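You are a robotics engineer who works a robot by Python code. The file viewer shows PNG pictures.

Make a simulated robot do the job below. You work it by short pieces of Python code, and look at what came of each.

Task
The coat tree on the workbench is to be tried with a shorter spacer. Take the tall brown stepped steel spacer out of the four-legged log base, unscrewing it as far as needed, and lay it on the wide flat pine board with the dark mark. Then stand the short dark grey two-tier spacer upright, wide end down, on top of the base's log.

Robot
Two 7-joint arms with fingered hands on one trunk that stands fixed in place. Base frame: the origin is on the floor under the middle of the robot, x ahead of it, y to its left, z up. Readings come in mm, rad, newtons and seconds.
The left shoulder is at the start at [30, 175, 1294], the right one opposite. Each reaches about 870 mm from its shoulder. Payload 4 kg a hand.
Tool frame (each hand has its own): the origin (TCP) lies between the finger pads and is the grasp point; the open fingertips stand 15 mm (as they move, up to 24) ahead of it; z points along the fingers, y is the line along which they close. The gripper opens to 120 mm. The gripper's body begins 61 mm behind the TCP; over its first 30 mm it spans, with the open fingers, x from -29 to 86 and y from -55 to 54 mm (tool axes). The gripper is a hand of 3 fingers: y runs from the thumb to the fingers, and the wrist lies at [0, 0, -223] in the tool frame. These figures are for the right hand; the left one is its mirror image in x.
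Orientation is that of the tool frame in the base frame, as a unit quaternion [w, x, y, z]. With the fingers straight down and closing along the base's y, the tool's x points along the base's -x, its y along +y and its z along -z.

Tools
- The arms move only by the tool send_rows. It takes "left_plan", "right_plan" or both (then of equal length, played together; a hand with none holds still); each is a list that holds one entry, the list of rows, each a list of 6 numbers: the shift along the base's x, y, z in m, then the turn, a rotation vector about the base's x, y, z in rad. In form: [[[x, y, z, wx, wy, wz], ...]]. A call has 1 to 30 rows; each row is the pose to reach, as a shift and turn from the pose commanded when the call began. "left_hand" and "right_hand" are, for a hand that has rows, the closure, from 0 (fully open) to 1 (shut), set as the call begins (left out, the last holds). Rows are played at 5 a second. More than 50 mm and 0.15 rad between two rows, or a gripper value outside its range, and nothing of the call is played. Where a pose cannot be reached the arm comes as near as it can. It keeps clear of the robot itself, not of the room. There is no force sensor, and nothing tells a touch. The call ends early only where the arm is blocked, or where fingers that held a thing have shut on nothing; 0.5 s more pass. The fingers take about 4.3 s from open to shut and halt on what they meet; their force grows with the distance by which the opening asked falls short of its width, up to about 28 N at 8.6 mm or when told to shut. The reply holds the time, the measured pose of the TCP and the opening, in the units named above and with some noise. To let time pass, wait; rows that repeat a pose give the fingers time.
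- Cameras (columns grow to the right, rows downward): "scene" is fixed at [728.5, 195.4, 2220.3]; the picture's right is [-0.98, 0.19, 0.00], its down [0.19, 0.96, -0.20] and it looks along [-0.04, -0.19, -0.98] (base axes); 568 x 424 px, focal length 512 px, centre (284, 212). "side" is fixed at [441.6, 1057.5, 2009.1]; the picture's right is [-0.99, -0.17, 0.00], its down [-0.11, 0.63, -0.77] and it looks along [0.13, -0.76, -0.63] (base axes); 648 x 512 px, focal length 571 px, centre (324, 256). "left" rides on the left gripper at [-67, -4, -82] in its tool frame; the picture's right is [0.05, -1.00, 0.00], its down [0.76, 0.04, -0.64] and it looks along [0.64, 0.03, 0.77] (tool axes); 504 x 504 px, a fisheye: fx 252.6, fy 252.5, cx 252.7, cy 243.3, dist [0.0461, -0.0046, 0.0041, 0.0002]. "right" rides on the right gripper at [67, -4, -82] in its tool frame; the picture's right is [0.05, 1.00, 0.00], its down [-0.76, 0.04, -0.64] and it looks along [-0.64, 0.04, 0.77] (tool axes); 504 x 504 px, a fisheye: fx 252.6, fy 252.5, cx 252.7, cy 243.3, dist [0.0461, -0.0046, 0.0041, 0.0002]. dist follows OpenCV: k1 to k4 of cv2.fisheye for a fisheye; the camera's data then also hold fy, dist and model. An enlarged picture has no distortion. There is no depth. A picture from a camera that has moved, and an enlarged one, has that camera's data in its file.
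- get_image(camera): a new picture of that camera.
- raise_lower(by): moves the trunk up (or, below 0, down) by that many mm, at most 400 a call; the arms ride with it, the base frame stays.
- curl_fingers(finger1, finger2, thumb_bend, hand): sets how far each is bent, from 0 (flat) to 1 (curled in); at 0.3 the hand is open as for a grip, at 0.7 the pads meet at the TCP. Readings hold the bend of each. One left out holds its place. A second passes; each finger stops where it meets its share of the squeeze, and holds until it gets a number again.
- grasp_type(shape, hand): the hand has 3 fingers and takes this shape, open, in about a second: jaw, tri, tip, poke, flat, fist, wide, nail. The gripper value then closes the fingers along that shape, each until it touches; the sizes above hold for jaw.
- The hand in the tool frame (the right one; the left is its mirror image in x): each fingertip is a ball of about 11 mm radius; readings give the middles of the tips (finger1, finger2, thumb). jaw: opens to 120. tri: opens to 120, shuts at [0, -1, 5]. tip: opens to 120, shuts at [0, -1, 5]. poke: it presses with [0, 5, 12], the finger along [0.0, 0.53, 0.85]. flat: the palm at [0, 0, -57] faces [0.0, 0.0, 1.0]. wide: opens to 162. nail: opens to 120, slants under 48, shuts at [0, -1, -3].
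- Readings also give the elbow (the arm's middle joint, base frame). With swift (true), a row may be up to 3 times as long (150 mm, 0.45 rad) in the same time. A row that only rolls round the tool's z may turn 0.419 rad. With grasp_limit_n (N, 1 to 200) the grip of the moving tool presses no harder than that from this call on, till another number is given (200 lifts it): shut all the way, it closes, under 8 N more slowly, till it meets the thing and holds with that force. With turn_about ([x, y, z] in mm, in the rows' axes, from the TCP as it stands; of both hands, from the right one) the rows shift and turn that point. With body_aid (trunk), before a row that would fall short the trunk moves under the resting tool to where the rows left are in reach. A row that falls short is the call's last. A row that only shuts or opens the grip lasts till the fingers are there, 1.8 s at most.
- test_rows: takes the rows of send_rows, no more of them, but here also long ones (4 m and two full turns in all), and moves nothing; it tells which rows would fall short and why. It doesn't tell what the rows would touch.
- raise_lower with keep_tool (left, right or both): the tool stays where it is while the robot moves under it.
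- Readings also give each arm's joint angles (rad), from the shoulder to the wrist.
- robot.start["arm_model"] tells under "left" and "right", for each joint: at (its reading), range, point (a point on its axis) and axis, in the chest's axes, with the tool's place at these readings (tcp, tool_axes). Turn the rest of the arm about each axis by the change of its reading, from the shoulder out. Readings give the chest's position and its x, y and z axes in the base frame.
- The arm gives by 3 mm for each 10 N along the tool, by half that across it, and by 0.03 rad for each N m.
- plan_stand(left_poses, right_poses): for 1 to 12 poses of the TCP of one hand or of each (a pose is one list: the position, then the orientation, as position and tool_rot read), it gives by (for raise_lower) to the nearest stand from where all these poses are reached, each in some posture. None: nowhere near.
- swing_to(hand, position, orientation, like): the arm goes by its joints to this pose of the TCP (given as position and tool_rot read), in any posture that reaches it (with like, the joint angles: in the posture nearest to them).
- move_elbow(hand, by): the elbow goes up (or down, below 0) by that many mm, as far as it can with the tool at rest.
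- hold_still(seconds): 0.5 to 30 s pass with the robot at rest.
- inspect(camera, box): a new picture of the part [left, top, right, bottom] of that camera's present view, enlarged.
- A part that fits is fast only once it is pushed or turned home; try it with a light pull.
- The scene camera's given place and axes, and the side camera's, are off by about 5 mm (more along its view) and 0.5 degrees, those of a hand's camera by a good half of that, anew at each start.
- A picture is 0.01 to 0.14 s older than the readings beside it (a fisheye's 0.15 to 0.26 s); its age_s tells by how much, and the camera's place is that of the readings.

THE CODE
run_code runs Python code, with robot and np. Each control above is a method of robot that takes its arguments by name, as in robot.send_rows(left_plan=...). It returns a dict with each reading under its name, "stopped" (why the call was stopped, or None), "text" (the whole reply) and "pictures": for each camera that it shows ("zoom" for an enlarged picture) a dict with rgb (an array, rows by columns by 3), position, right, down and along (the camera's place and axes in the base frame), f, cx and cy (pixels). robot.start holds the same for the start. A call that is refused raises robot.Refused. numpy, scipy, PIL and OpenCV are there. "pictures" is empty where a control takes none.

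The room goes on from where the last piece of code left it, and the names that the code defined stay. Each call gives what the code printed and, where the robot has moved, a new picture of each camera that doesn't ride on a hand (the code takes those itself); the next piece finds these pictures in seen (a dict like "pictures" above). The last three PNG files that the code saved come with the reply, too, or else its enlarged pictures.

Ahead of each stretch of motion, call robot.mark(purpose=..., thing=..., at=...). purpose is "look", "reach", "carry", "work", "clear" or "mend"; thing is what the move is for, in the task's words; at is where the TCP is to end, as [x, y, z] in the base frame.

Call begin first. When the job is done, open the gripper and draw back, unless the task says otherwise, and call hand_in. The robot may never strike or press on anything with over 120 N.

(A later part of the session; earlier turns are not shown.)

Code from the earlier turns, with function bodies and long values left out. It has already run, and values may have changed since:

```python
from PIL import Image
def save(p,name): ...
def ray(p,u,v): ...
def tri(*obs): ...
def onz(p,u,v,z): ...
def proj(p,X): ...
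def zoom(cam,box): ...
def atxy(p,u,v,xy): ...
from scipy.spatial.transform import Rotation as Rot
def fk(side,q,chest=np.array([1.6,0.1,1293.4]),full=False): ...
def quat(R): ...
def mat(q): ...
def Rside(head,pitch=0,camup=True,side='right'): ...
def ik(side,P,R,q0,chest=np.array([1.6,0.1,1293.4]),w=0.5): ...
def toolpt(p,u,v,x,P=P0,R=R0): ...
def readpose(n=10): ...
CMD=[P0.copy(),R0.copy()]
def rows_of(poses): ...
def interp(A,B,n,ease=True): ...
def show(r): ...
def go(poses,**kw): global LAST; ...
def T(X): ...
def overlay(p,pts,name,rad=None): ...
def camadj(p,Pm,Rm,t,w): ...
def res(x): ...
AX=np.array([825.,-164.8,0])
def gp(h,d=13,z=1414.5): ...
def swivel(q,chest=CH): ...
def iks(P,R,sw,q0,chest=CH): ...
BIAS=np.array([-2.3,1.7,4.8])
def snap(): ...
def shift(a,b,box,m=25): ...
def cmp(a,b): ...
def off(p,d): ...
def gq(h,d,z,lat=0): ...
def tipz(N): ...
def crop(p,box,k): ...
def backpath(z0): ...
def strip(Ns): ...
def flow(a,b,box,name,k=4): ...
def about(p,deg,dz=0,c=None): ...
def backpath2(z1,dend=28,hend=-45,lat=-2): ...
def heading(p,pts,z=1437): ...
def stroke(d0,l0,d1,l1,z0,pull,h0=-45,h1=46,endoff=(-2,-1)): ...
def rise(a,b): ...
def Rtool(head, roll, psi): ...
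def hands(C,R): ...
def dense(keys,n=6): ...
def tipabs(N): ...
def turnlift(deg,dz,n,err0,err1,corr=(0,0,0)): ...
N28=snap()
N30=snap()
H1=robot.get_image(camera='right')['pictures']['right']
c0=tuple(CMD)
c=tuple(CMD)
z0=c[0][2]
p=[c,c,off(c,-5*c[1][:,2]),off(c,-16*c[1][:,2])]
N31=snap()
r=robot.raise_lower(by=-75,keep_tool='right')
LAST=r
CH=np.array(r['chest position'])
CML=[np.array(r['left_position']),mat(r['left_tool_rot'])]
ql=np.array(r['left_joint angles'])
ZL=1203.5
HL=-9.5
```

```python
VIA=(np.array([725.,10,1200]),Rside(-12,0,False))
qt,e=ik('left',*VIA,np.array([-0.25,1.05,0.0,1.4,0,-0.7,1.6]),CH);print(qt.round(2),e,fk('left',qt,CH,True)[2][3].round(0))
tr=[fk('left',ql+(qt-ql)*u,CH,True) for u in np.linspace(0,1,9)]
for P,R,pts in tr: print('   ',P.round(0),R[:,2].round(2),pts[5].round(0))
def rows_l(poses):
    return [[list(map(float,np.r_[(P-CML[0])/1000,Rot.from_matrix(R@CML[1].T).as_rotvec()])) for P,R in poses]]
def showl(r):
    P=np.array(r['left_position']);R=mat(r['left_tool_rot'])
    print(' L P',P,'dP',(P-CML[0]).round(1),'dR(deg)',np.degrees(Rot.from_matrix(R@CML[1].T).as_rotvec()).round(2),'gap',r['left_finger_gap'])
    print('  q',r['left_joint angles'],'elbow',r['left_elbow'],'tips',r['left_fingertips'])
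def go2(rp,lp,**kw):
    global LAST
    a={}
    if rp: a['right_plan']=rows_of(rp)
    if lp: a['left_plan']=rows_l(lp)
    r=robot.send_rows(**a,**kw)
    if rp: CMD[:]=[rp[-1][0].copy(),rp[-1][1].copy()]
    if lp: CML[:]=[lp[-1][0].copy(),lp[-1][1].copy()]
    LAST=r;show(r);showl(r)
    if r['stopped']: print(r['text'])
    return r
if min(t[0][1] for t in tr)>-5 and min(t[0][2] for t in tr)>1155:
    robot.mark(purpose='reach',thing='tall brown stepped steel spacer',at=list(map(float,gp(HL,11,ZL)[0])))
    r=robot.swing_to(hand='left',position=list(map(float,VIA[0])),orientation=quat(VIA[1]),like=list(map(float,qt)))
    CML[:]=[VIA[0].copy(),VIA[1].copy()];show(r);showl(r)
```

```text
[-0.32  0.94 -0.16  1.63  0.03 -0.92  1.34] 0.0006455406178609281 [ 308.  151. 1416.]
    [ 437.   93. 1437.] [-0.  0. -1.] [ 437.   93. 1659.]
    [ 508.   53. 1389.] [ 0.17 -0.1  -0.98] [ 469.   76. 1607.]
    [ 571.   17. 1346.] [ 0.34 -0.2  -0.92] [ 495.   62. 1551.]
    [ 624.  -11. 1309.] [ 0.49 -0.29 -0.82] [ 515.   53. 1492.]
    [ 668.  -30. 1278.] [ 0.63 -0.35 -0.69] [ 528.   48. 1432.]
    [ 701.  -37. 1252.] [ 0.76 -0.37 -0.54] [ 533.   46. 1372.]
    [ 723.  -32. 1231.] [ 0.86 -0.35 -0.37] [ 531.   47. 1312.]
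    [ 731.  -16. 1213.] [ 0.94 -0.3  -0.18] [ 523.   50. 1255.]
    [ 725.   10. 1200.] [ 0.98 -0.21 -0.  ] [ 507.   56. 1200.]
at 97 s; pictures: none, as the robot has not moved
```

```python
robot.mark(purpose='reach',thing='tall brown stepped steel spacer',at=list(map(float,gp(HL,11,ZL)[0])))
qt,e=ik('left',*VIA,np.array([-0.1,0.95,0.1,1.6,0,-0.9,1.2]),CH);print(qt.round(2),fk('left',qt,CH,True)[2][3].round(0))
print([fk('left',ql+(qt-ql)*u,CH)[0].round(0).tolist() for u in np.linspace(0,1,6)])
r=robot.swing_to(hand='left',position=list(map(float,VIA[0])),orientation=quat(VIA[1]),like=list(map(float,qt)))
CML[:]=[VIA[0].copy(),VIA[1].copy()];show(r);showl(r)
GR=gp(-4,3,1412);GL=gp(HL,11,ZL)
C0=AX+[0,0,1307];RS0=Rtool(-4,0,0)
def carry(k,GR=GR,GL=GL,C0=C0,RS0=RS0):
    Q=Rtool(*k[3:6])@RS0.T;C=np.array(k[:3],float)
    return (C+Q@(GR[0]-C0),Q@GR[1]),(C+Q@(GL[0]-C0),Q@GL[1])
K=[(825,-165,1365,-4,0,0),(770,-100,1360,-4,5,0),(700,0,1290,-3,25,0),(640,100,1190,-2,55,5),(600,165,1070,0,80,15),(560,190,990,0,90,30),(530,190,950,0,90,45),(555,190,945,0,90,70),(575,190,930,0,90,90)]
rp=[tuple(CMD),GR]+[carry(k)[0] for k in K];lp=[gp(HL,90,ZL),GL]+[carry(k)[1] for k in K]
print(robot.test_rows(right_plan=rows_of(rp),left_plan=rows_l(lp))['text'])
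```

```text
[-0.14  0.94  0.09  1.63  0.01 -0.92  1.15] [ 317.  191. 1403.]
[[437.0, 93.0, 1437.0], [546.0, 29.0, 1362.0], [632.0, -22.0, 1302.0], [693.0, -45.0, 1258.0], [726.0, -34.0, 1225.0], [725.0, 10.0, 1200.0]]
t 102.1 stop None P [ 786.2 -162.4 1413.3] dP [ 1.1 -0.4  0.3] dR(deg) [-0.08  0.08  0.03] gap 119.0
  q [-0.195, 0.689, -0.051, 1.232, 0.562, -0.426, -2.414] elbow [264.7, -210.6, 1463.8] chest [0.7, 0.3, 1230.7] tips [[15.0, 70.2, 4.4], [-15.1, 71.0, 4.7], [0.0, -72.2, 3.4]]
 L P [ 724.8    9.8 1199.3] dP [-0.2 -0.2 -0.7] dR(deg) [0.11 0.31 0.06] gap 119.9
  q [-0.138, 0.935, 0.103, 1.628, 0.012, -0.916, 1.136] elbow [315.9, 192.3, 1401.6] tips [[-14.9, 71.5, 4.2], [15.4, 71.0, 5.0], [-0.5, -71.4, 3.0]]
every row is in reach
left fingertips at the last pose, as now bent (base frame): [[646.0, 279.0, 929.0], [646.0, 309.0, 929.0], [504.0, 293.0, 945.0]]
right fingertips at the last pose, as now bent (base frame): [[645.0, 100.0, 928.0], [646.0, 70.0, 928.0], [503.0, 85.0, 930.0]]
at 102 s; pictures: scene, side
```

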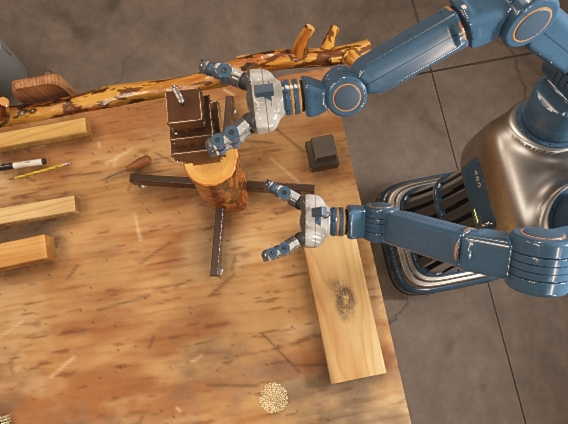

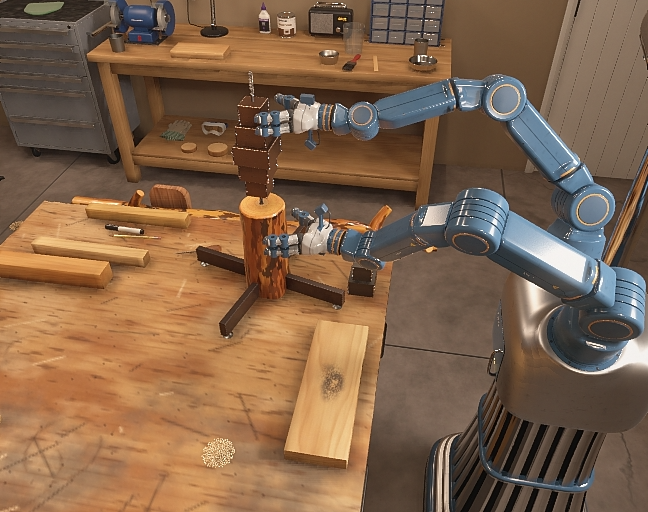

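```python
S1=zoom('side',[250,190,350,270]);C1=zoom('scene',[245,175,365,265])
```

```text
at 102 s; pictures: 324_zoom.png, 325_zoom.png
```

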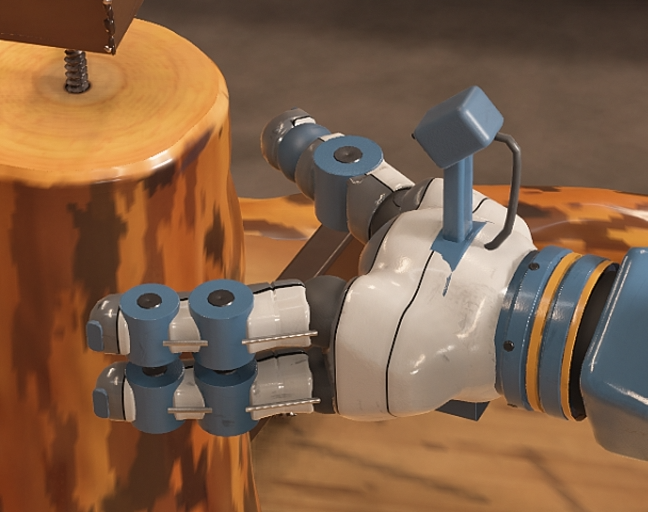

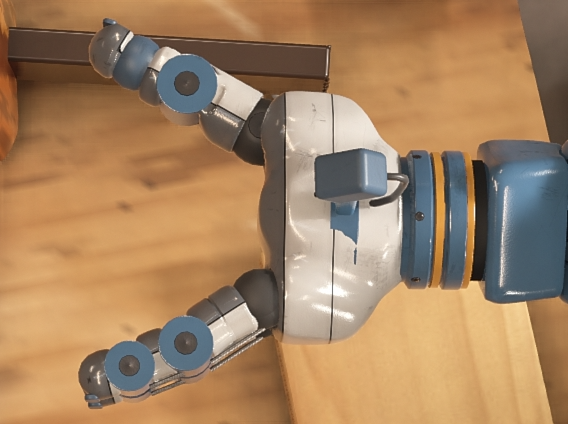

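```python
Pm=np.array(r['left_position']);Rm=mat(r['left_tool_rot']);ts=[]
for n,a,b in [('f dist',(149,300),(129,365)),('f mid',(221,298),(186,343)),('thumb mid',(348,154),(187,83))]:
    X,e=tri((S1,*a),(C1,*b));ts.append(T(X-BIAS));print(n,X-BIAS,e,'tool',ts[-1])
oy=(ts[1][1]+ts[2][1])/2;ox=ts[1][0]+26.5;oz=ts[1][2]+32;print(ox,oy,oz)
if max(abs(ox),abs(oy),abs(oz))<6:
    A=tuple(CML);B=gp(HL,62,ZL)
    ctrl=np.array([715.,-146,ZL]);ls=interp(A,B,9);lp=[]
    for (P,R),u in zip(ls,np.sin(np.arange(1,10)/9*np.pi/2)*0.4+0.6*np.arange(1,10)/9):
        lp.append(((1-u)**2*A[0]+2*u*(1-u)*ctrl+u*u*B[0],R))
    r=go2(interp(CMD,GR,9),lp,right_hand=0.3,left_hand=0.2)
    S1=zoom('side',[215,90,345,220]);C1=zoom('scene',[150,70,290,200]);H1=robot.get_image(camera='left')['pictures']['left']
    save(S1,'a.png');save(C1,'b.png');save(H1,'c.png')
```

```text
f dist [ 730.4   73.9 1225.1] [0.2, 0.2] tool [-25.7  63.9  -7.9]
f mid [ 705.6   69.6 1226. ] [0.3, 0.3] tool [-26.5  54.6 -31.3]
thumb mid [ 683.   -41.6 1212.9] [0.3, 0.3] tool [-13.5 -58.9 -30.3]
0.0 -2.1499999999999986 0.6999999999999993
t 104.4 stop None P [ 823.2 -164.3 1413.5] dP [1.2 0.3 1.5] dR(deg) [-0.08  0.08  0.03] gap 83.1
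  q [-0.213, 0.831, -0.131, 0.977, 0.684, -0.304, -2.489] elbow [296.9, -193.3, 1435.3] chest [0.9, 0.3, 1230.7] tips [[14.7, 51.8, 4.8], [-15.5, 52.9, 4.9], [0.1, -54.7, 2.8]]
 L P [ 763.9 -155.7 1205.3] dP [ 0.  -1.1  1.8] dR(deg) [0.   0.   0.09] gap 96.5
  q [-0.415, 1.293, 0.138, 1.03, 0.436, -0.78, 0.784] elbow [327.3, 62.2, 1333.1] tips [[-14.6, 58.1, 5.2], [14.5, 58.9, 5.2], [0.5, -60.3, 3.7]]
at 104 s; pictures: scene, side, a.png, b.png, c.png
```

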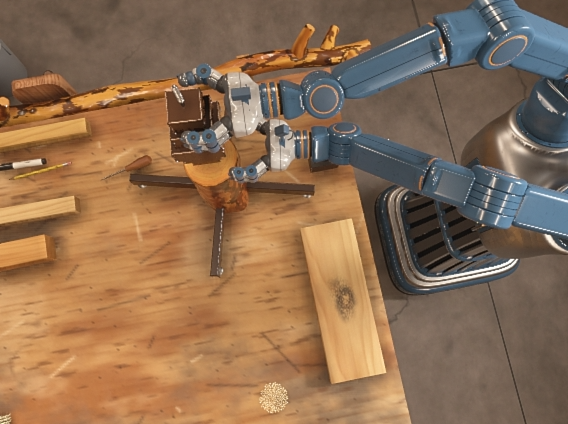

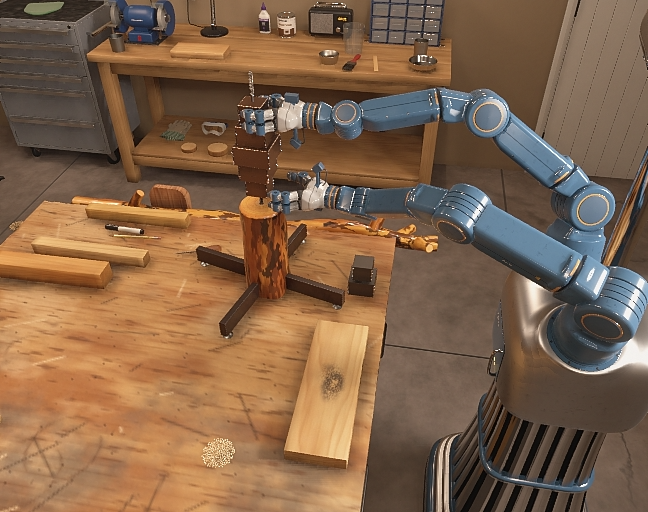

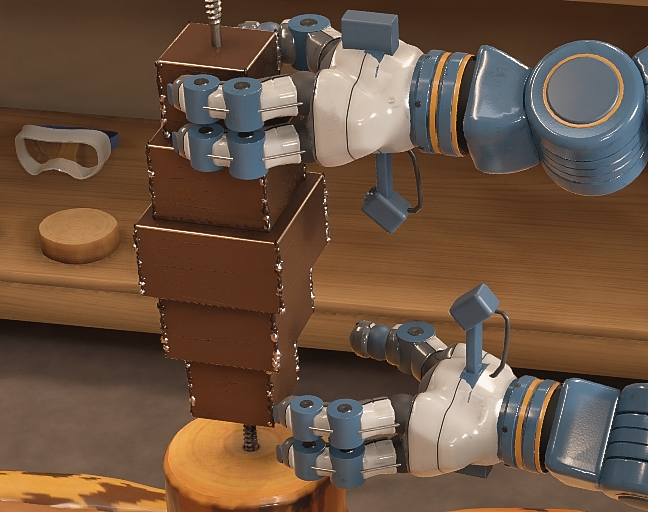

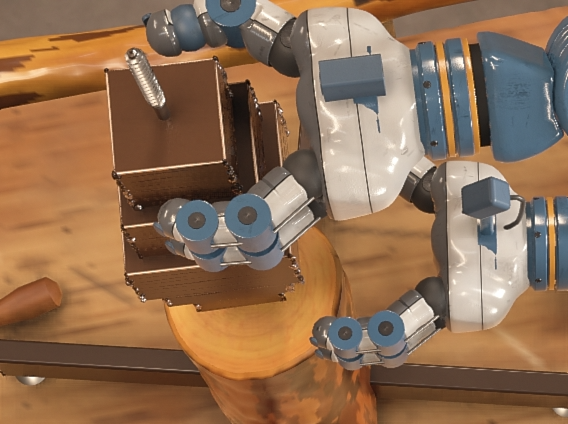

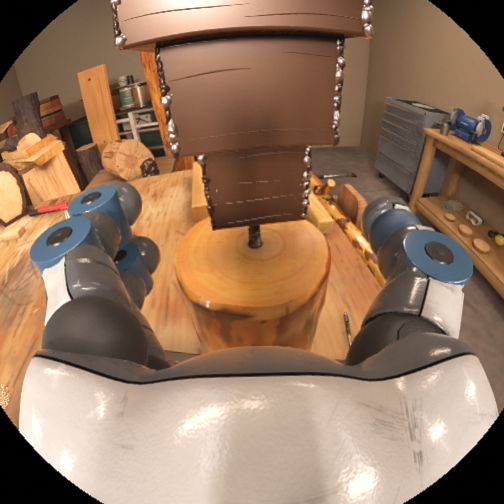

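```python
GL=off(gp(HL,10,1202.5),(0.3,2,0))
r=go2(None,interp(CML,GL,5),left_hand=0.3)
N32=snap();t=tipabs(N32);print(t)
if np.abs(t[0]).max()<1.5 and not r['stopped']:
    r=go2([tuple(CMD)],[tuple(CML)],left_hand=1.0,right_hand=1.0)
    N32=snap();print(tipabs(N32))
S1=zoom('side',[215,90,345,220]);C1=zoom('scene',[150,70,290,200]);H1=robot.get_image(camera='left')['pictures']['left'];H2=robot.get_image(camera='right')['pictures']['right']
save(S1,'a.png');save(H1,'b.png');save(H2,'c.png')
```

```text
t 105.7 stop None P [ 823.2 -164.4 1413.3] dP [1.2 0.2 1.3] dR(deg) [-0.08  0.08  0.19] gap 83.1
  q [-0.215, 0.831, -0.131, 0.979, 0.684, -0.305, -2.489] elbow [296.9, -193.3, 1435.3] chest [1.0, 0.2, 1230.7] tips [[14.7, 51.8, 4.8], [-15.5, 52.9, 4.9], [0.1, -54.7, 2.8]]
 L P [ 816.1 -161.4 1202.8] dP [ 0.7 -0.3  0.3] dR(deg) [ 0.01  0.08 -0.07] gap 84.0
  q [-0.419, 1.574, 0.143, 0.417, 0.616, -0.478, 0.532] elbow [331.7, 31.9, 1245.6] tips [[-14.9, 52.2, 4.9], [14.8, 52.2, 5.0], [0.0, -53.9, 3.1]]
(array([ 0.2,  0.2, -0.1]), [1.1, 1.1], 1.61)
t 108.1 stop None P [ 823.9 -163.8 1411.7] dP [ 1.9  0.8 -0.3] dR(deg) [0.   0.   0.11] gap 51.0
  q [-0.215, 0.831, -0.133, 0.977, 0.686, -0.305, -2.491] elbow [293.8, -195.5, 1436.1] chest [1.5, 0.1, 1230.0] tips [[15.6, 35.4, 4.3], [-14.8, 35.5, 4.3], [-0.5, -36.3, 3.4]]
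 L P [ 817.3 -161.  1202.6] dP [1.9 0.1 0.1] dR(deg) [-0.01 -0.08  0.25] gap 50.9
  q [-0.419, 1.576, 0.143, 0.412, 0.62, -0.48, 0.527] elbow [331.9, 29.0, 1244.7] tips [[-15.0, 31.5, 5.3], [14.5, 31.2, 5.5], [-0.1, -42.2, 2.8]]
(array([ 0.2,  0.2, -0.1]), [1.1, 1.1], 1.6)
at 108 s; pictures: scene, side, a.png, b.png, c.png
```

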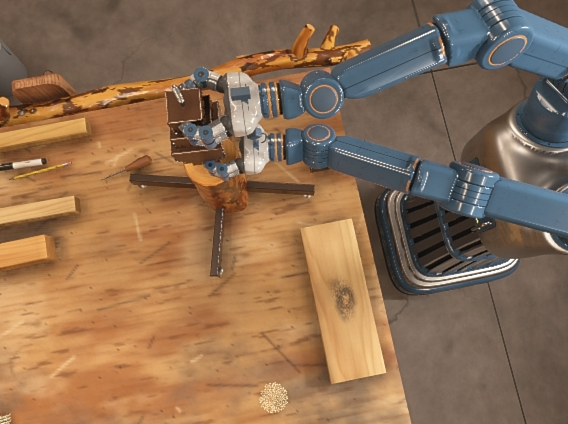

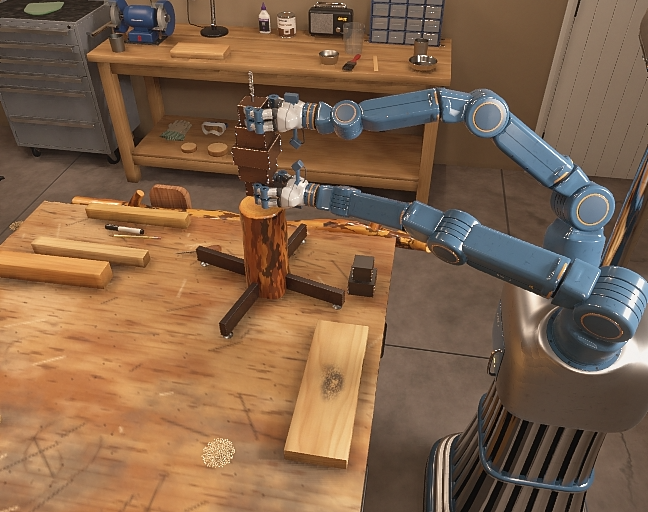

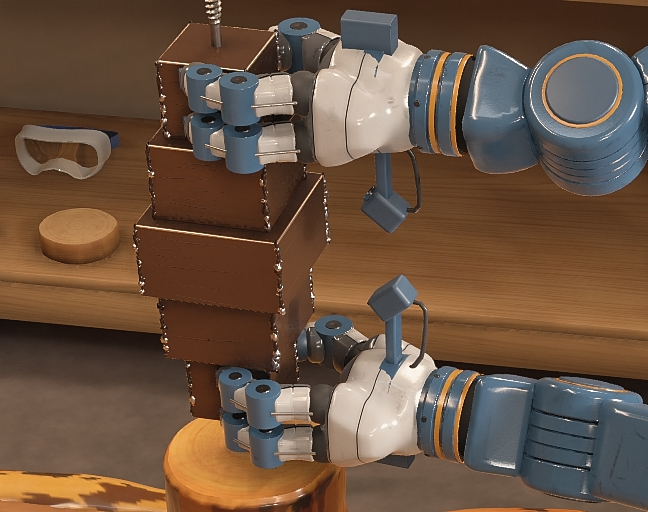

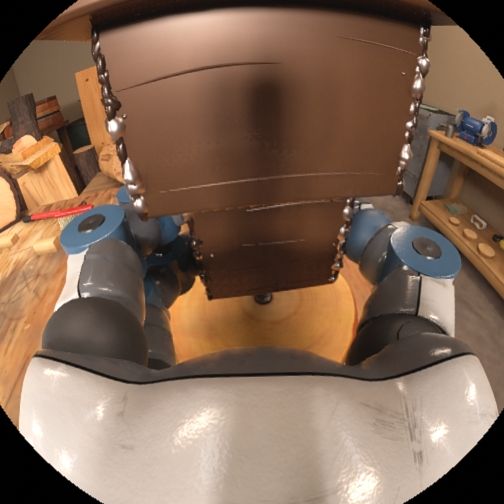

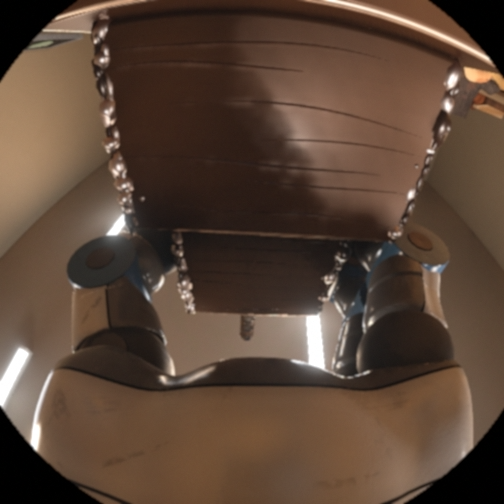

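```python
robot.mark(purpose='carry',thing='tall brown stepped steel spacer',at=[575.,85.,932.])
cr=tuple(CMD);cl=tuple(CML)
us=(0.25,0.5,0.75,1)
r=go2([off(cr,(-2.5*u,0,16*u)) for u in us],[off(cl,(-2.5*u,0.5*u,22*u)) for u in us])
N33=snap();print(tipabs(N33),rise(N32,N33),r['chest axes'][0])
def views():
    global S1,H1,H2
    H1=robot.get_image(camera='left')['pictures']['left'];H2=robot.get_image(camera='right')['pictures']['right']
    c=(CMD[0]+CML[0])/2;u=proj(robot.start['pictures']['side'],c)[0]
    S1=zoom('side',[int(u[0]-90),int(u[1]-85),int(u[0]+110),int(u[1]+85)])
    save(S1,'a.png');Image.fromarray(np.hstack([H1['rgb'],H2['rgb']]).astype(np.uint8)).save('b.png')
views()
```

```text
t 109.3 stop None P [ 823.5 -163.7 1422.1] dP [ 4.   0.9 -5.9] dR(deg) [ 0.18  0.4  -0.05] gap 51.0
  q [-0.248, 0.819, -0.187, 0.965, 0.768, -0.271, -2.532] elbow [291.0, -190.7, 1438.5] chest [3.9, -0.2, 1230.3] tips [[17.1, 36.4, 4.3], [-14.1, 37.1, 5.0], [-0.5, -36.3, 3.4]]
 L P [ 816.3 -161.2 1215.1] dP [ 3.4 -0.6 -9.4] dR(deg) [ 0.46  0.69 -0.16] gap 50.8
  q [-0.422, 1.501, 0.143, 0.517, 0.623, -0.503, 0.525] elbow [335.3, 35.9, 1266.7] tips [[-12.6, 31.7, 4.8], [18.0, 31.8, 4.6], [-0.1, -42.2, 2.8]]
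(array([0.1, 1.8, 8.9]), [1.1, 1.1], 1.51) (array([-0.1,  1.6,  9. ]), (-0.3, -0.2, 0.98), (-0.0, 0.0, 1.0), (-0.0, 0.0, 1.0)) [1.0, 0.0, -0.0034]
at 109 s; pictures: scene, side, a.png, b.png
```

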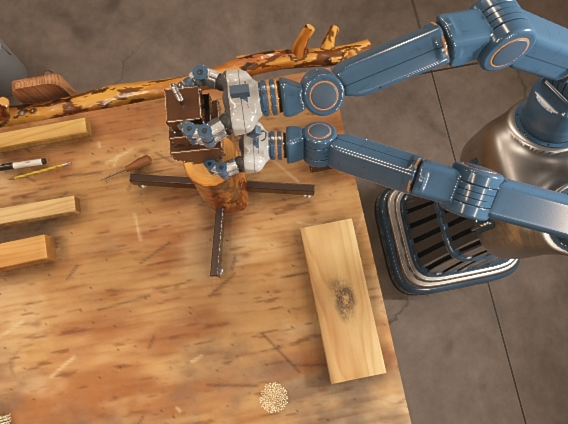

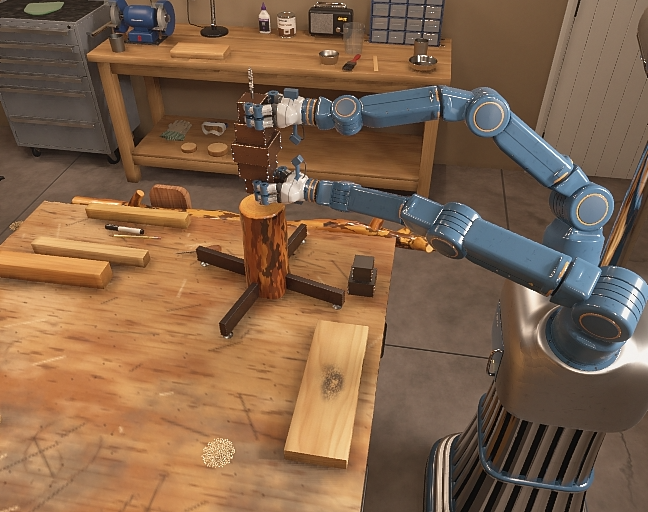

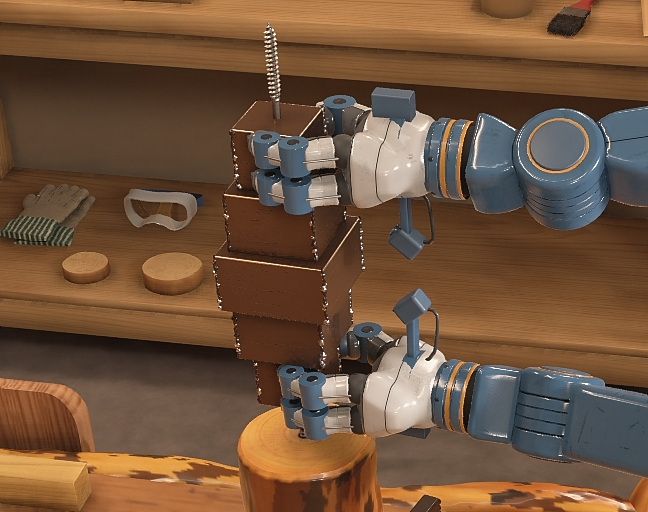

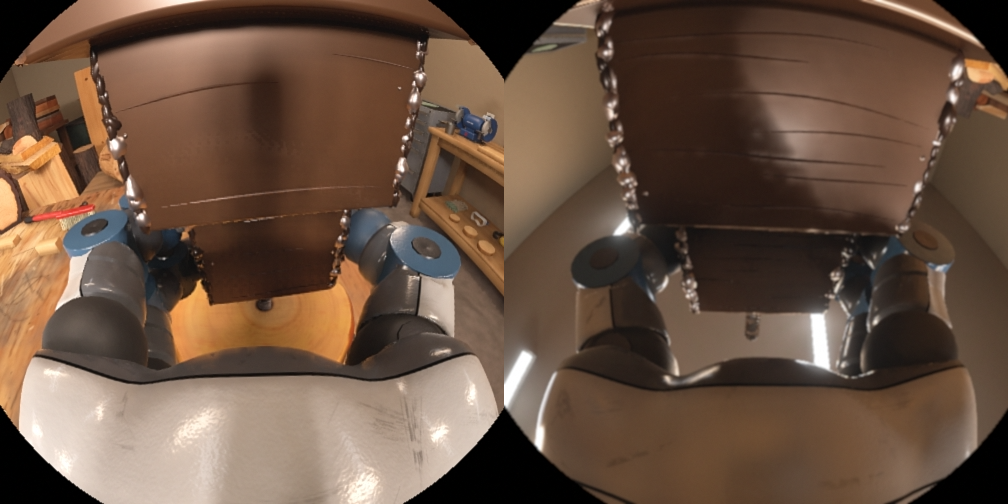

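```python
r=robot.raise_lower(by=60);CMD[0]=CMD[0]+[0,0,60];CML[0]=CML[0]+[0,0,60];show(r);showl(r);LAST=r
N34=snap();print(rise(N32,N34)[1:],r['chest axes'][0])
views();save(N34['low'],'c.png')
```

```text
t 110.6 stop None P [ 823.4 -165.5 1486.3] dP [ 3.9 -0.9 -1.7] dR(deg) [ 0.01  0.32 -0.05] gap 51.0
  q [-0.243, 0.815, -0.173, 0.958, 0.789, -0.271, -2.567] elbow [291.0, -191.6, 1500.6] chest [4.1, -0.4, 1290.2] tips [[16.0, 36.4, 4.5], [-15.4, 36.4, 4.0], [-0.5, -36.3, 3.4]]
 L P [ 817.1 -160.8 1280. ] dP [ 4.2 -0.2 -4.5] dR(deg) [ 0.52  0.36 -0.07] gap 50.8
  q [-0.428, 1.492, 0.127, 0.52, 0.635, -0.501, 0.529] elbow [332.0, 36.3, 1330.2] tips [[-12.6, 31.7, 4.8], [18.0, 31.8, 4.6], [-0.1, -42.2, 2.8]]
((1.6, -0.8, 0.84), (-0.0, 0.0, 0.99), (-0.0, 0.0, 0.98)) [1.0, 0.0, -0.0034]
at 111 s; pictures: scene, side, a.png, b.png, c.png
```

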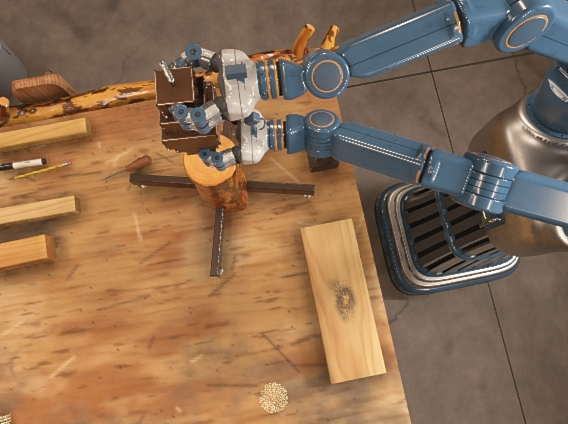

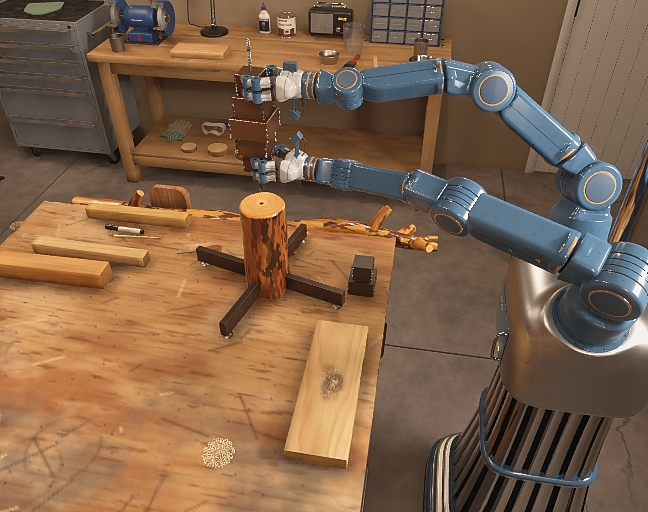

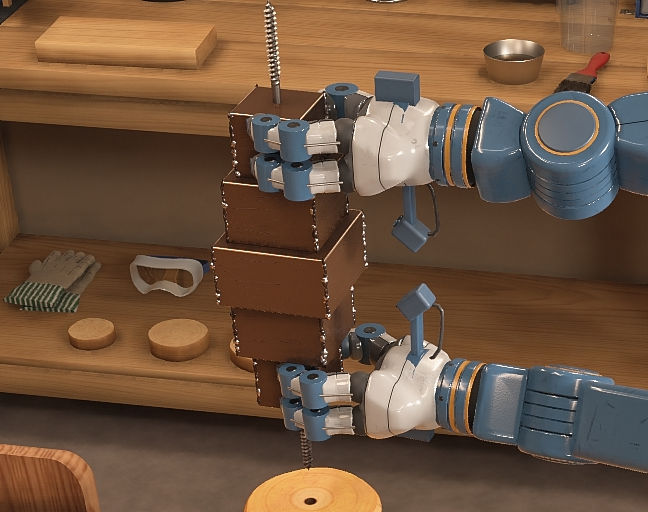

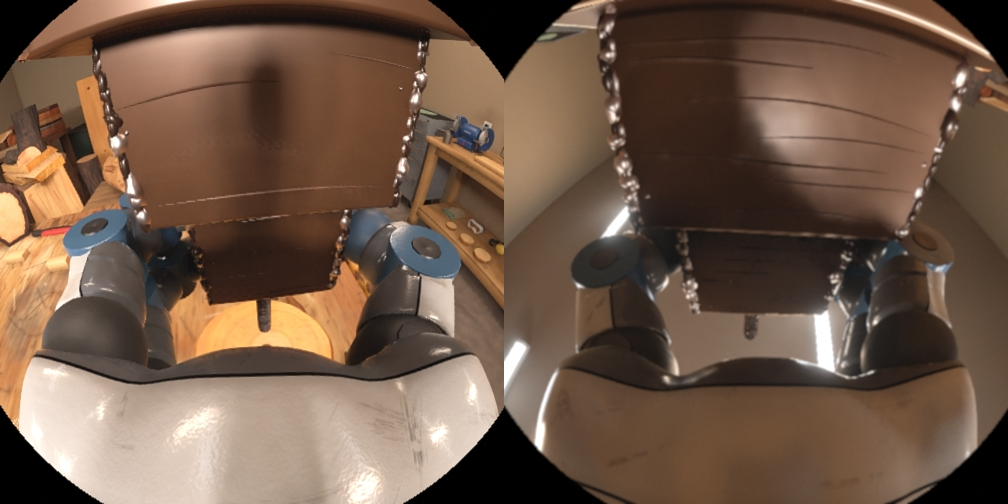

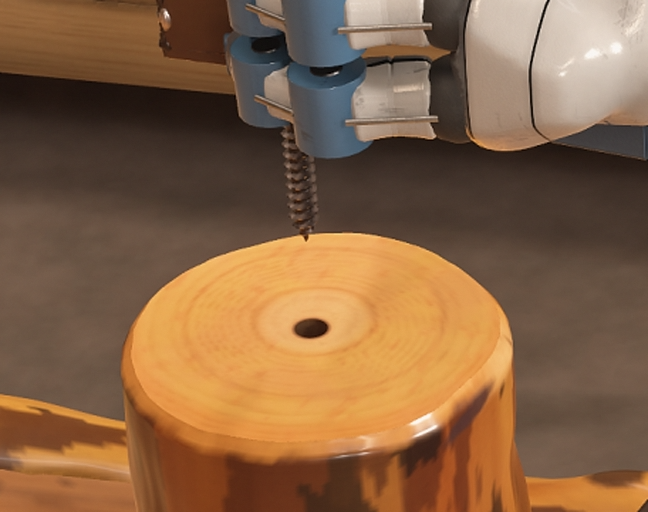

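```python
from scipy.interpolate import CubicSpline
eR=np.array([3.9,-0.3,-2.0]);eL=np.array([4.0,-0.3,-4.5])
GRm=off(tuple(CMD),eR);GLm=off(tuple(CML),eL);C0m=np.array([825.5,-164.6,1380.3])
def both(k):
    a,b=carry(k,GRm,GLm,C0m,RS0);w=np.cos(np.radians(k[4]))
    em=np.array([3.2,-0.3,-3.0])
    return off(a,-(eR*w+em*(1-w))),off(b,-(eL*w+em*(1-w)))
KK=np.array([(825.5,-164.6,1380.3,-4,0,0),(765,-105,1372,-4,8,0),(695,-10,1310,-3,28,0),(630,90,1205,-2,56,6),(565,160,1085,-0.5,80,18),(520,185,985,0,90,33)],float)
sp=CubicSpline([0,0.16,0.37,0.6,0.82,1],KK)
u=np.arange(1,31)/30;u=0.3*u+0.35*(1-np.cos(np.pi*u))
ks=[sp(x) for x in u]
def rollk(psi,zb=884.1,xe=531.,y=185.,hw=46.3):
    p=np.radians(psi);return (xe-hw*np.cos(p)+hw*np.sin(p),y,zb+hw*(np.sin(p)+np.cos(p)),0,90,psi)
kt=ks[1::2]+[rollk(p) for p in (35,45,55,65,75,85,90)]
t=robot.test_rows(right_plan=rows_of([both(k)[0] for k in kt]),left_plan=rows_l([both(k)[1] for k in kt]))['text'];print(t)
if t.startswith('every'):
    r=go2([both(k)[0] for k in ks],[both(k)[1] for k in ks])
    views();C1=zoom('scene',[270,200,490,400]);save(C1,'c.png')
```

```text
every row is in reach
left fingertips at the last pose, as now bent (base frame): [[608.0, 275.0, 935.0], [608.0, 305.0, 935.0], [535.0, 287.0, 944.0]]
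right fingertips at the last pose, as now bent (base frame): [[610.0, 95.0, 932.0], [610.0, 64.0, 932.0], [537.0, 79.0, 933.0]]
t 117.1 stop None P [516.   79.6 986.2] dP [ 1.2  0.  -2.6] dR(deg) [-0.11  0.35  0.03] gap 50.9
  q [-0.129, 1.393, 0.417, 1.897, 0.578, -1.346, -0.731] elbow [360.7, -130.4, 1335.5] chest [2.2, 0.5, 1290.9] tips [[16.0, 34.8, 4.0], [-14.8, 34.9, 3.8], [-0.7, -37.3, 2.9]]
 L P [512.3 286.2 994.6] dP [ 1.2  0.6 -0.7] dR(deg) [-0.14  0.04  0.29] gap 50.9
  q [-0.08, 1.0, -0.628, 2.178, -0.377, -0.991, 0.201] elbow [325.4, 224.8, 1435.2] tips [[-13.2, 29.7, 5.3], [17.6, 30.8, 4.6], [-1.1, -42.2, 3.1]]
at 117 s; pictures: scene, side, a.png, b.png, c.png
```

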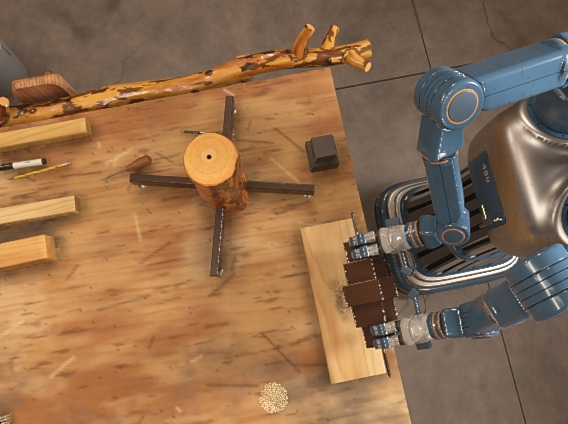

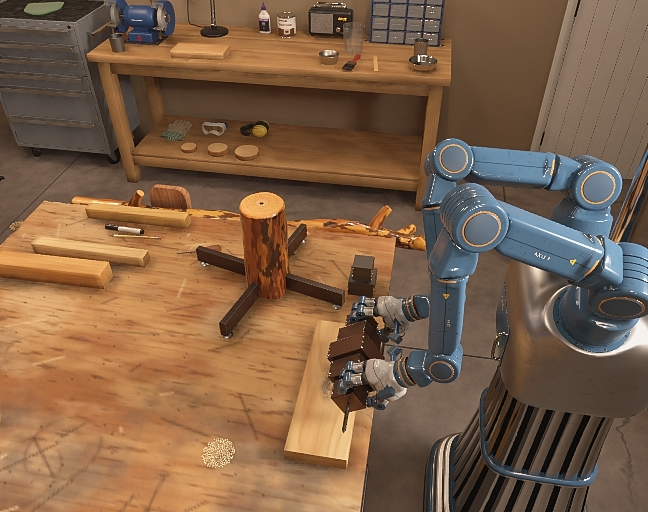

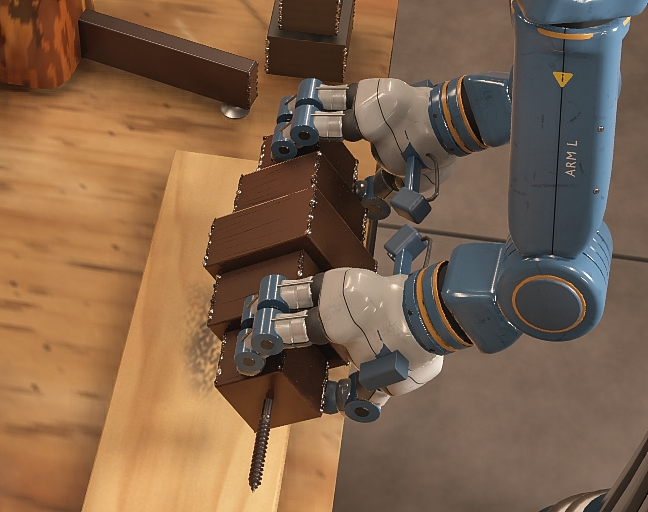

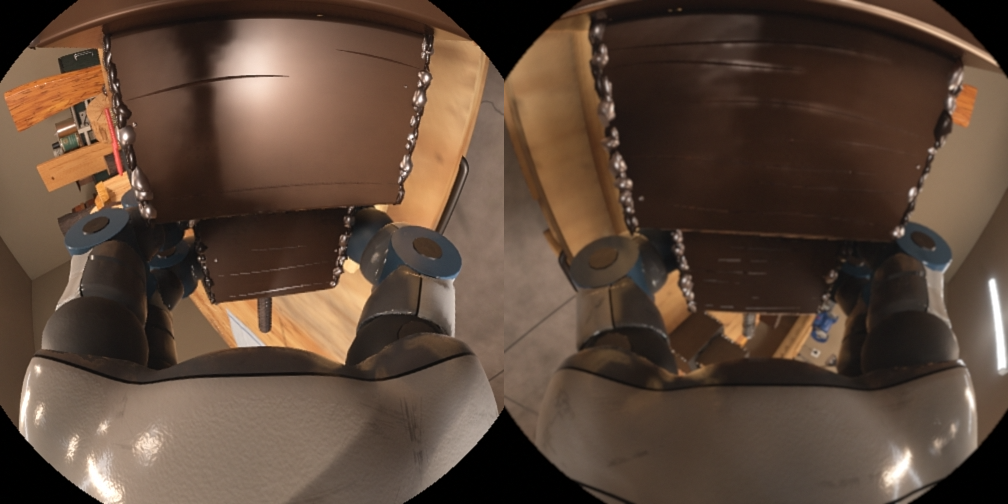

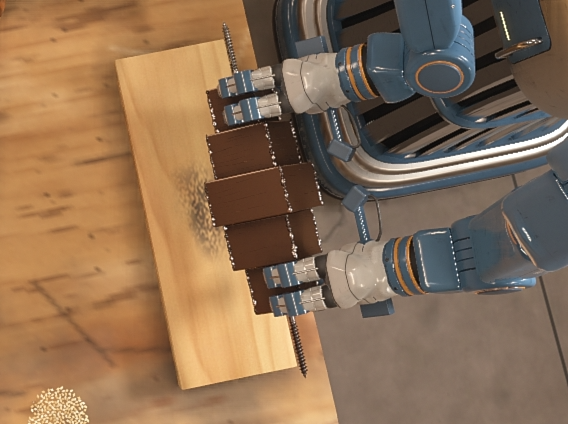

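```python
pts={}
for n,a,b in [('tip',(254,490),(304,377)),('far+',(205,265),(213,228)),('top+',(308,235),(288,212)),('top-',(316,187),(282,168)),('far-',(215,219),(206,183)),('board1',(175,151),(116,59))]:
    X,e=tri((S1,*a),(C1,*b));pts[n]=X-BIAS;print(n,X-BIAS,e)
top=(pts['top+']+pts['top-'])/2;far=(pts['far+']+pts['far-'])/2
v=far-top;print(np.linalg.norm(v),np.degrees(np.arctan2(-v[2],v[0])))
n=np.array([v[2],0,-v[0]])/np.linalg.norm(v);print('centre',(top+far)/2+n*46.3)
```

```text
tip [519.3 382.9 979.7] [0.4, 0.4]
far+ [583.3 207.1 996.5] [1.0, 1.0]
top+ [ 507.   205.8 1043.6] [1.0, 1.0]
top- [ 504.9  159.8 1047.2] [0.7, 0.7]
far- [581.8 158.  995. ] [0.9, 0.9]
board1 [645.4 -16.3 883. ] [1.5, 1.5]
91.2838704262697 32.95019050502132
centre [519.0670735  182.675      981.72279113]
at 117 s; pictures: none, as the robot has not moved
```

```python
def rk(psi,dz=0): return np.array(rollk(psi))+[0.7,2,2+dz,0,0,0]
k0=KK[-1];k1=rk(37)
ks=[k0+(k1-k0)*u for u in (0.2,0.45,0.68,0.85,0.95,1)]+[rk(p) for p in (40,44,48,52,56,60)]
kt=ks+[rk(p) for p in (64,68,72,76,80,84,87,90)]
t=robot.test_rows(right_plan=rows_of([both(k)[0] for k in kt]),left_plan=rows_l([both(k)[1] for k in kt]))['text'];print(t)
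if t.startswith('every'):
    r=go2([both(k)[0] for k in ks],[both(k)[1] for k in ks]);print(r['chest axes'][0])
    views();C1=zoom('scene',[270,200,490,400]);save(C1,'c.png')
```

```text
every row is in reach
left fingertips at the last pose, as now bent (base frame): [[607.0, 276.0, 937.0], [608.0, 307.0, 937.0], [535.0, 289.0, 946.0]]
right fingertips at the last pose, as now bent (base frame): [[609.0, 96.0, 934.0], [609.0, 66.0, 934.0], [537.0, 81.0, 935.0]]
t 120.0 stop None P [544.8  81.9 955.1] dP [0.8 0.3 1.2] dR(deg) [-0.1   0.26  0.06] gap 50.8
  q [-0.063, 1.363, 0.508, 1.599, 1.159, -0.911, -1.302] elbow [358.1, -153.2, 1339.2] chest [2.6, 0.7, 1289.7] tips [[16.3, 36.5, 4.0], [-14.8, 34.9, 3.8], [-0.7, -37.3, 2.9]]
 L P [544.6 287.6 963.9] dP [0.9 0.  2.4] dR(deg) [-0.25 -0.09  0.03] gap 50.6
  q [0.073, 0.918, -0.351, 1.81, -0.761, -0.093, 0.48] elbow [313.7, 265.7, 1445.5] tips [[-12.0, 31.1, 5.2], [17.6, 30.8, 4.6], [-0.4, -41.3, 2.6]]
[1.0, 0.0, -0.0018]
at 120 s; pictures: scene, side, a.png, b.png, c.png
```

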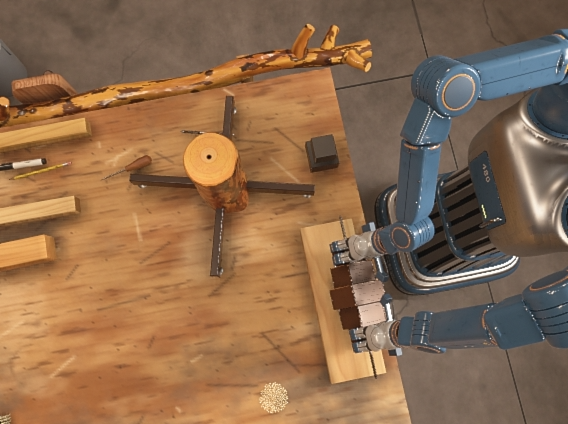

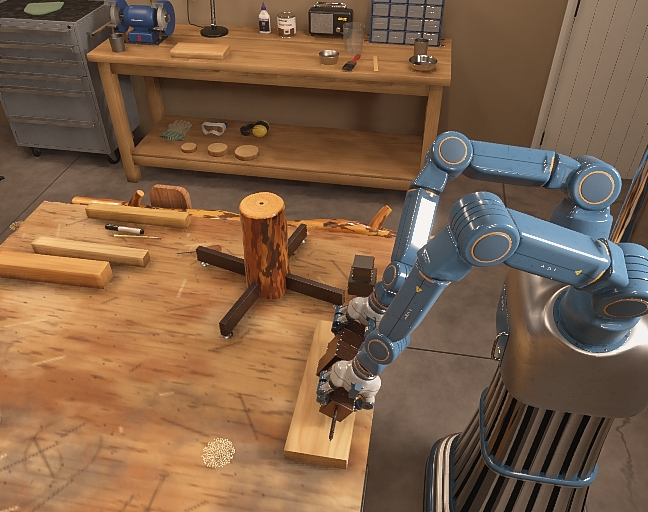

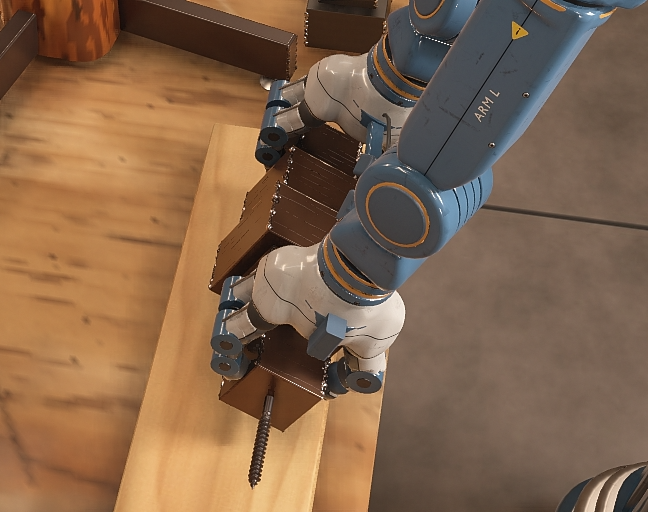

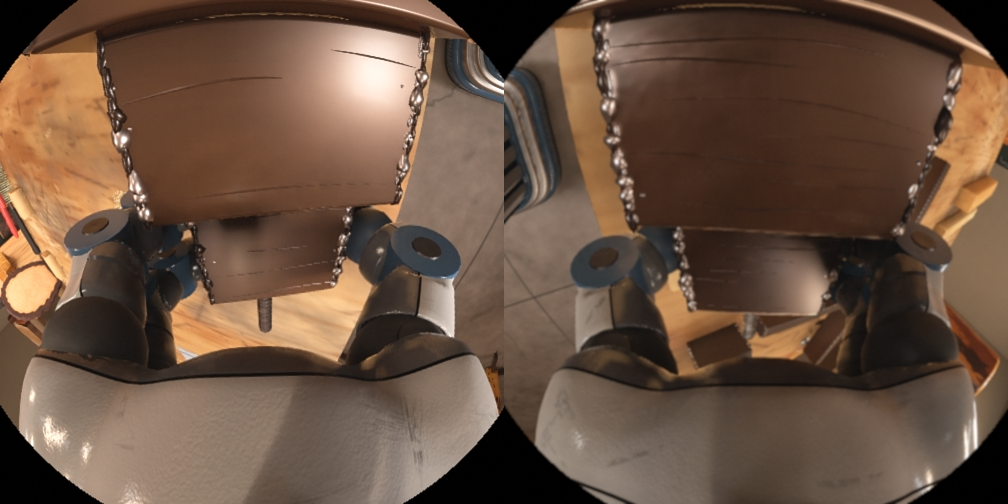

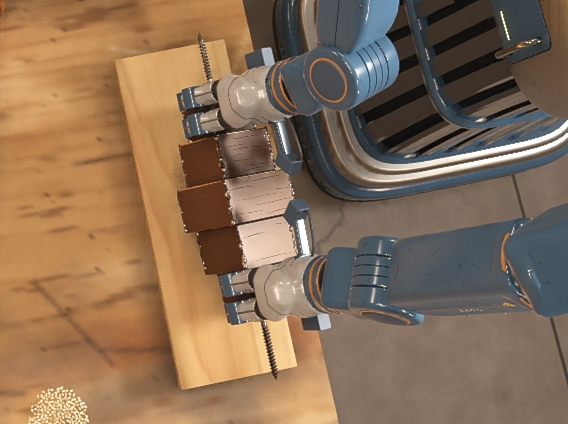

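```python
for n,a,b in [('tip',(253,486),(276,379)),('far+',(210,288),(186,233)),('top+',(268,231),(232,224))]:
    X,e=tri((S1,*a),(C1,*b));pts[n]=X-BIAS;print(n,X-BIAS,e)
gap=pts['far+'][2]-92.6*0.5-884.1;print('edge gap',gap)
dzc=-np.clip(gap+1.5,0,4)
ks=[rk(p,dzc*min(1,(p-60)/6)) for p in (62,64,66,68.5,71,74,77,80,83,86,88.5,90)]
t=robot.test_rows(right_plan=rows_of([both(k)[0] for k in ks]),left_plan=rows_l([both(k)[1] for k in ks]))['text'];print(t)
if t.startswith('every'):
    r=go2([both(k)[0] for k in ks],[both(k)[1] for k in ks]);print(r['chest axes'][0])
    views();C1=zoom('scene',[270,200,490,400]);save(C1,'c.png')
```

```text
tip [545.8 384.1 947.1] [0.4, 0.4]
far+ [608.9 207.7 932.8] [0.2, 0.2]
top+ [ 564.3  207.1 1008.4] [0.1, 0.1]
edge gap 2.400000000000091
every row is in reach
left fingertips at the last pose, as now bent (base frame): [[608.0, 277.0, 933.0], [608.0, 307.0, 933.0], [536.0, 289.0, 942.0]]
right fingertips at the last pose, as now bent (base frame): [[610.0, 97.0, 930.0], [609.0, 66.0, 930.0], [537.0, 81.0, 931.0]]
t 122.9 stop None P [573.9  81.6 938.9] dP [-0.5  0.   5.3] dR(deg) [ 0.32 -0.32  0.16] gap 51.1
  q [-0.063, 1.628, 0.74, 0.836, 1.883, -1.19, -2.281] elbow [359.9, -116.3, 1262.9] chest [-0.5, 1.4, 1290.0] tips [[15.0, 36.1, 4.1], [-15.2, 37.0, 4.0], [0.5, -35.6, 2.7]]
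 L P [577.7 289.4 947.5] dP [-0.1  1.8  7.2] dR(deg) [-0.16 -0.48  0.09] gap 50.9
  q [0.342, 1.208, 0.176, 1.04, -0.639, 0.991, 0.119] elbow [337.5, 302.3, 1335.4] tips [[-12.1, 31.7, 5.1], [18.1, 31.7, 4.9], [-0.6, -40.6, 2.9]]
[1.0, 0.0, 0.0002]
at 123 s; pictures: scene, side, a.png, b.png, c.png
```

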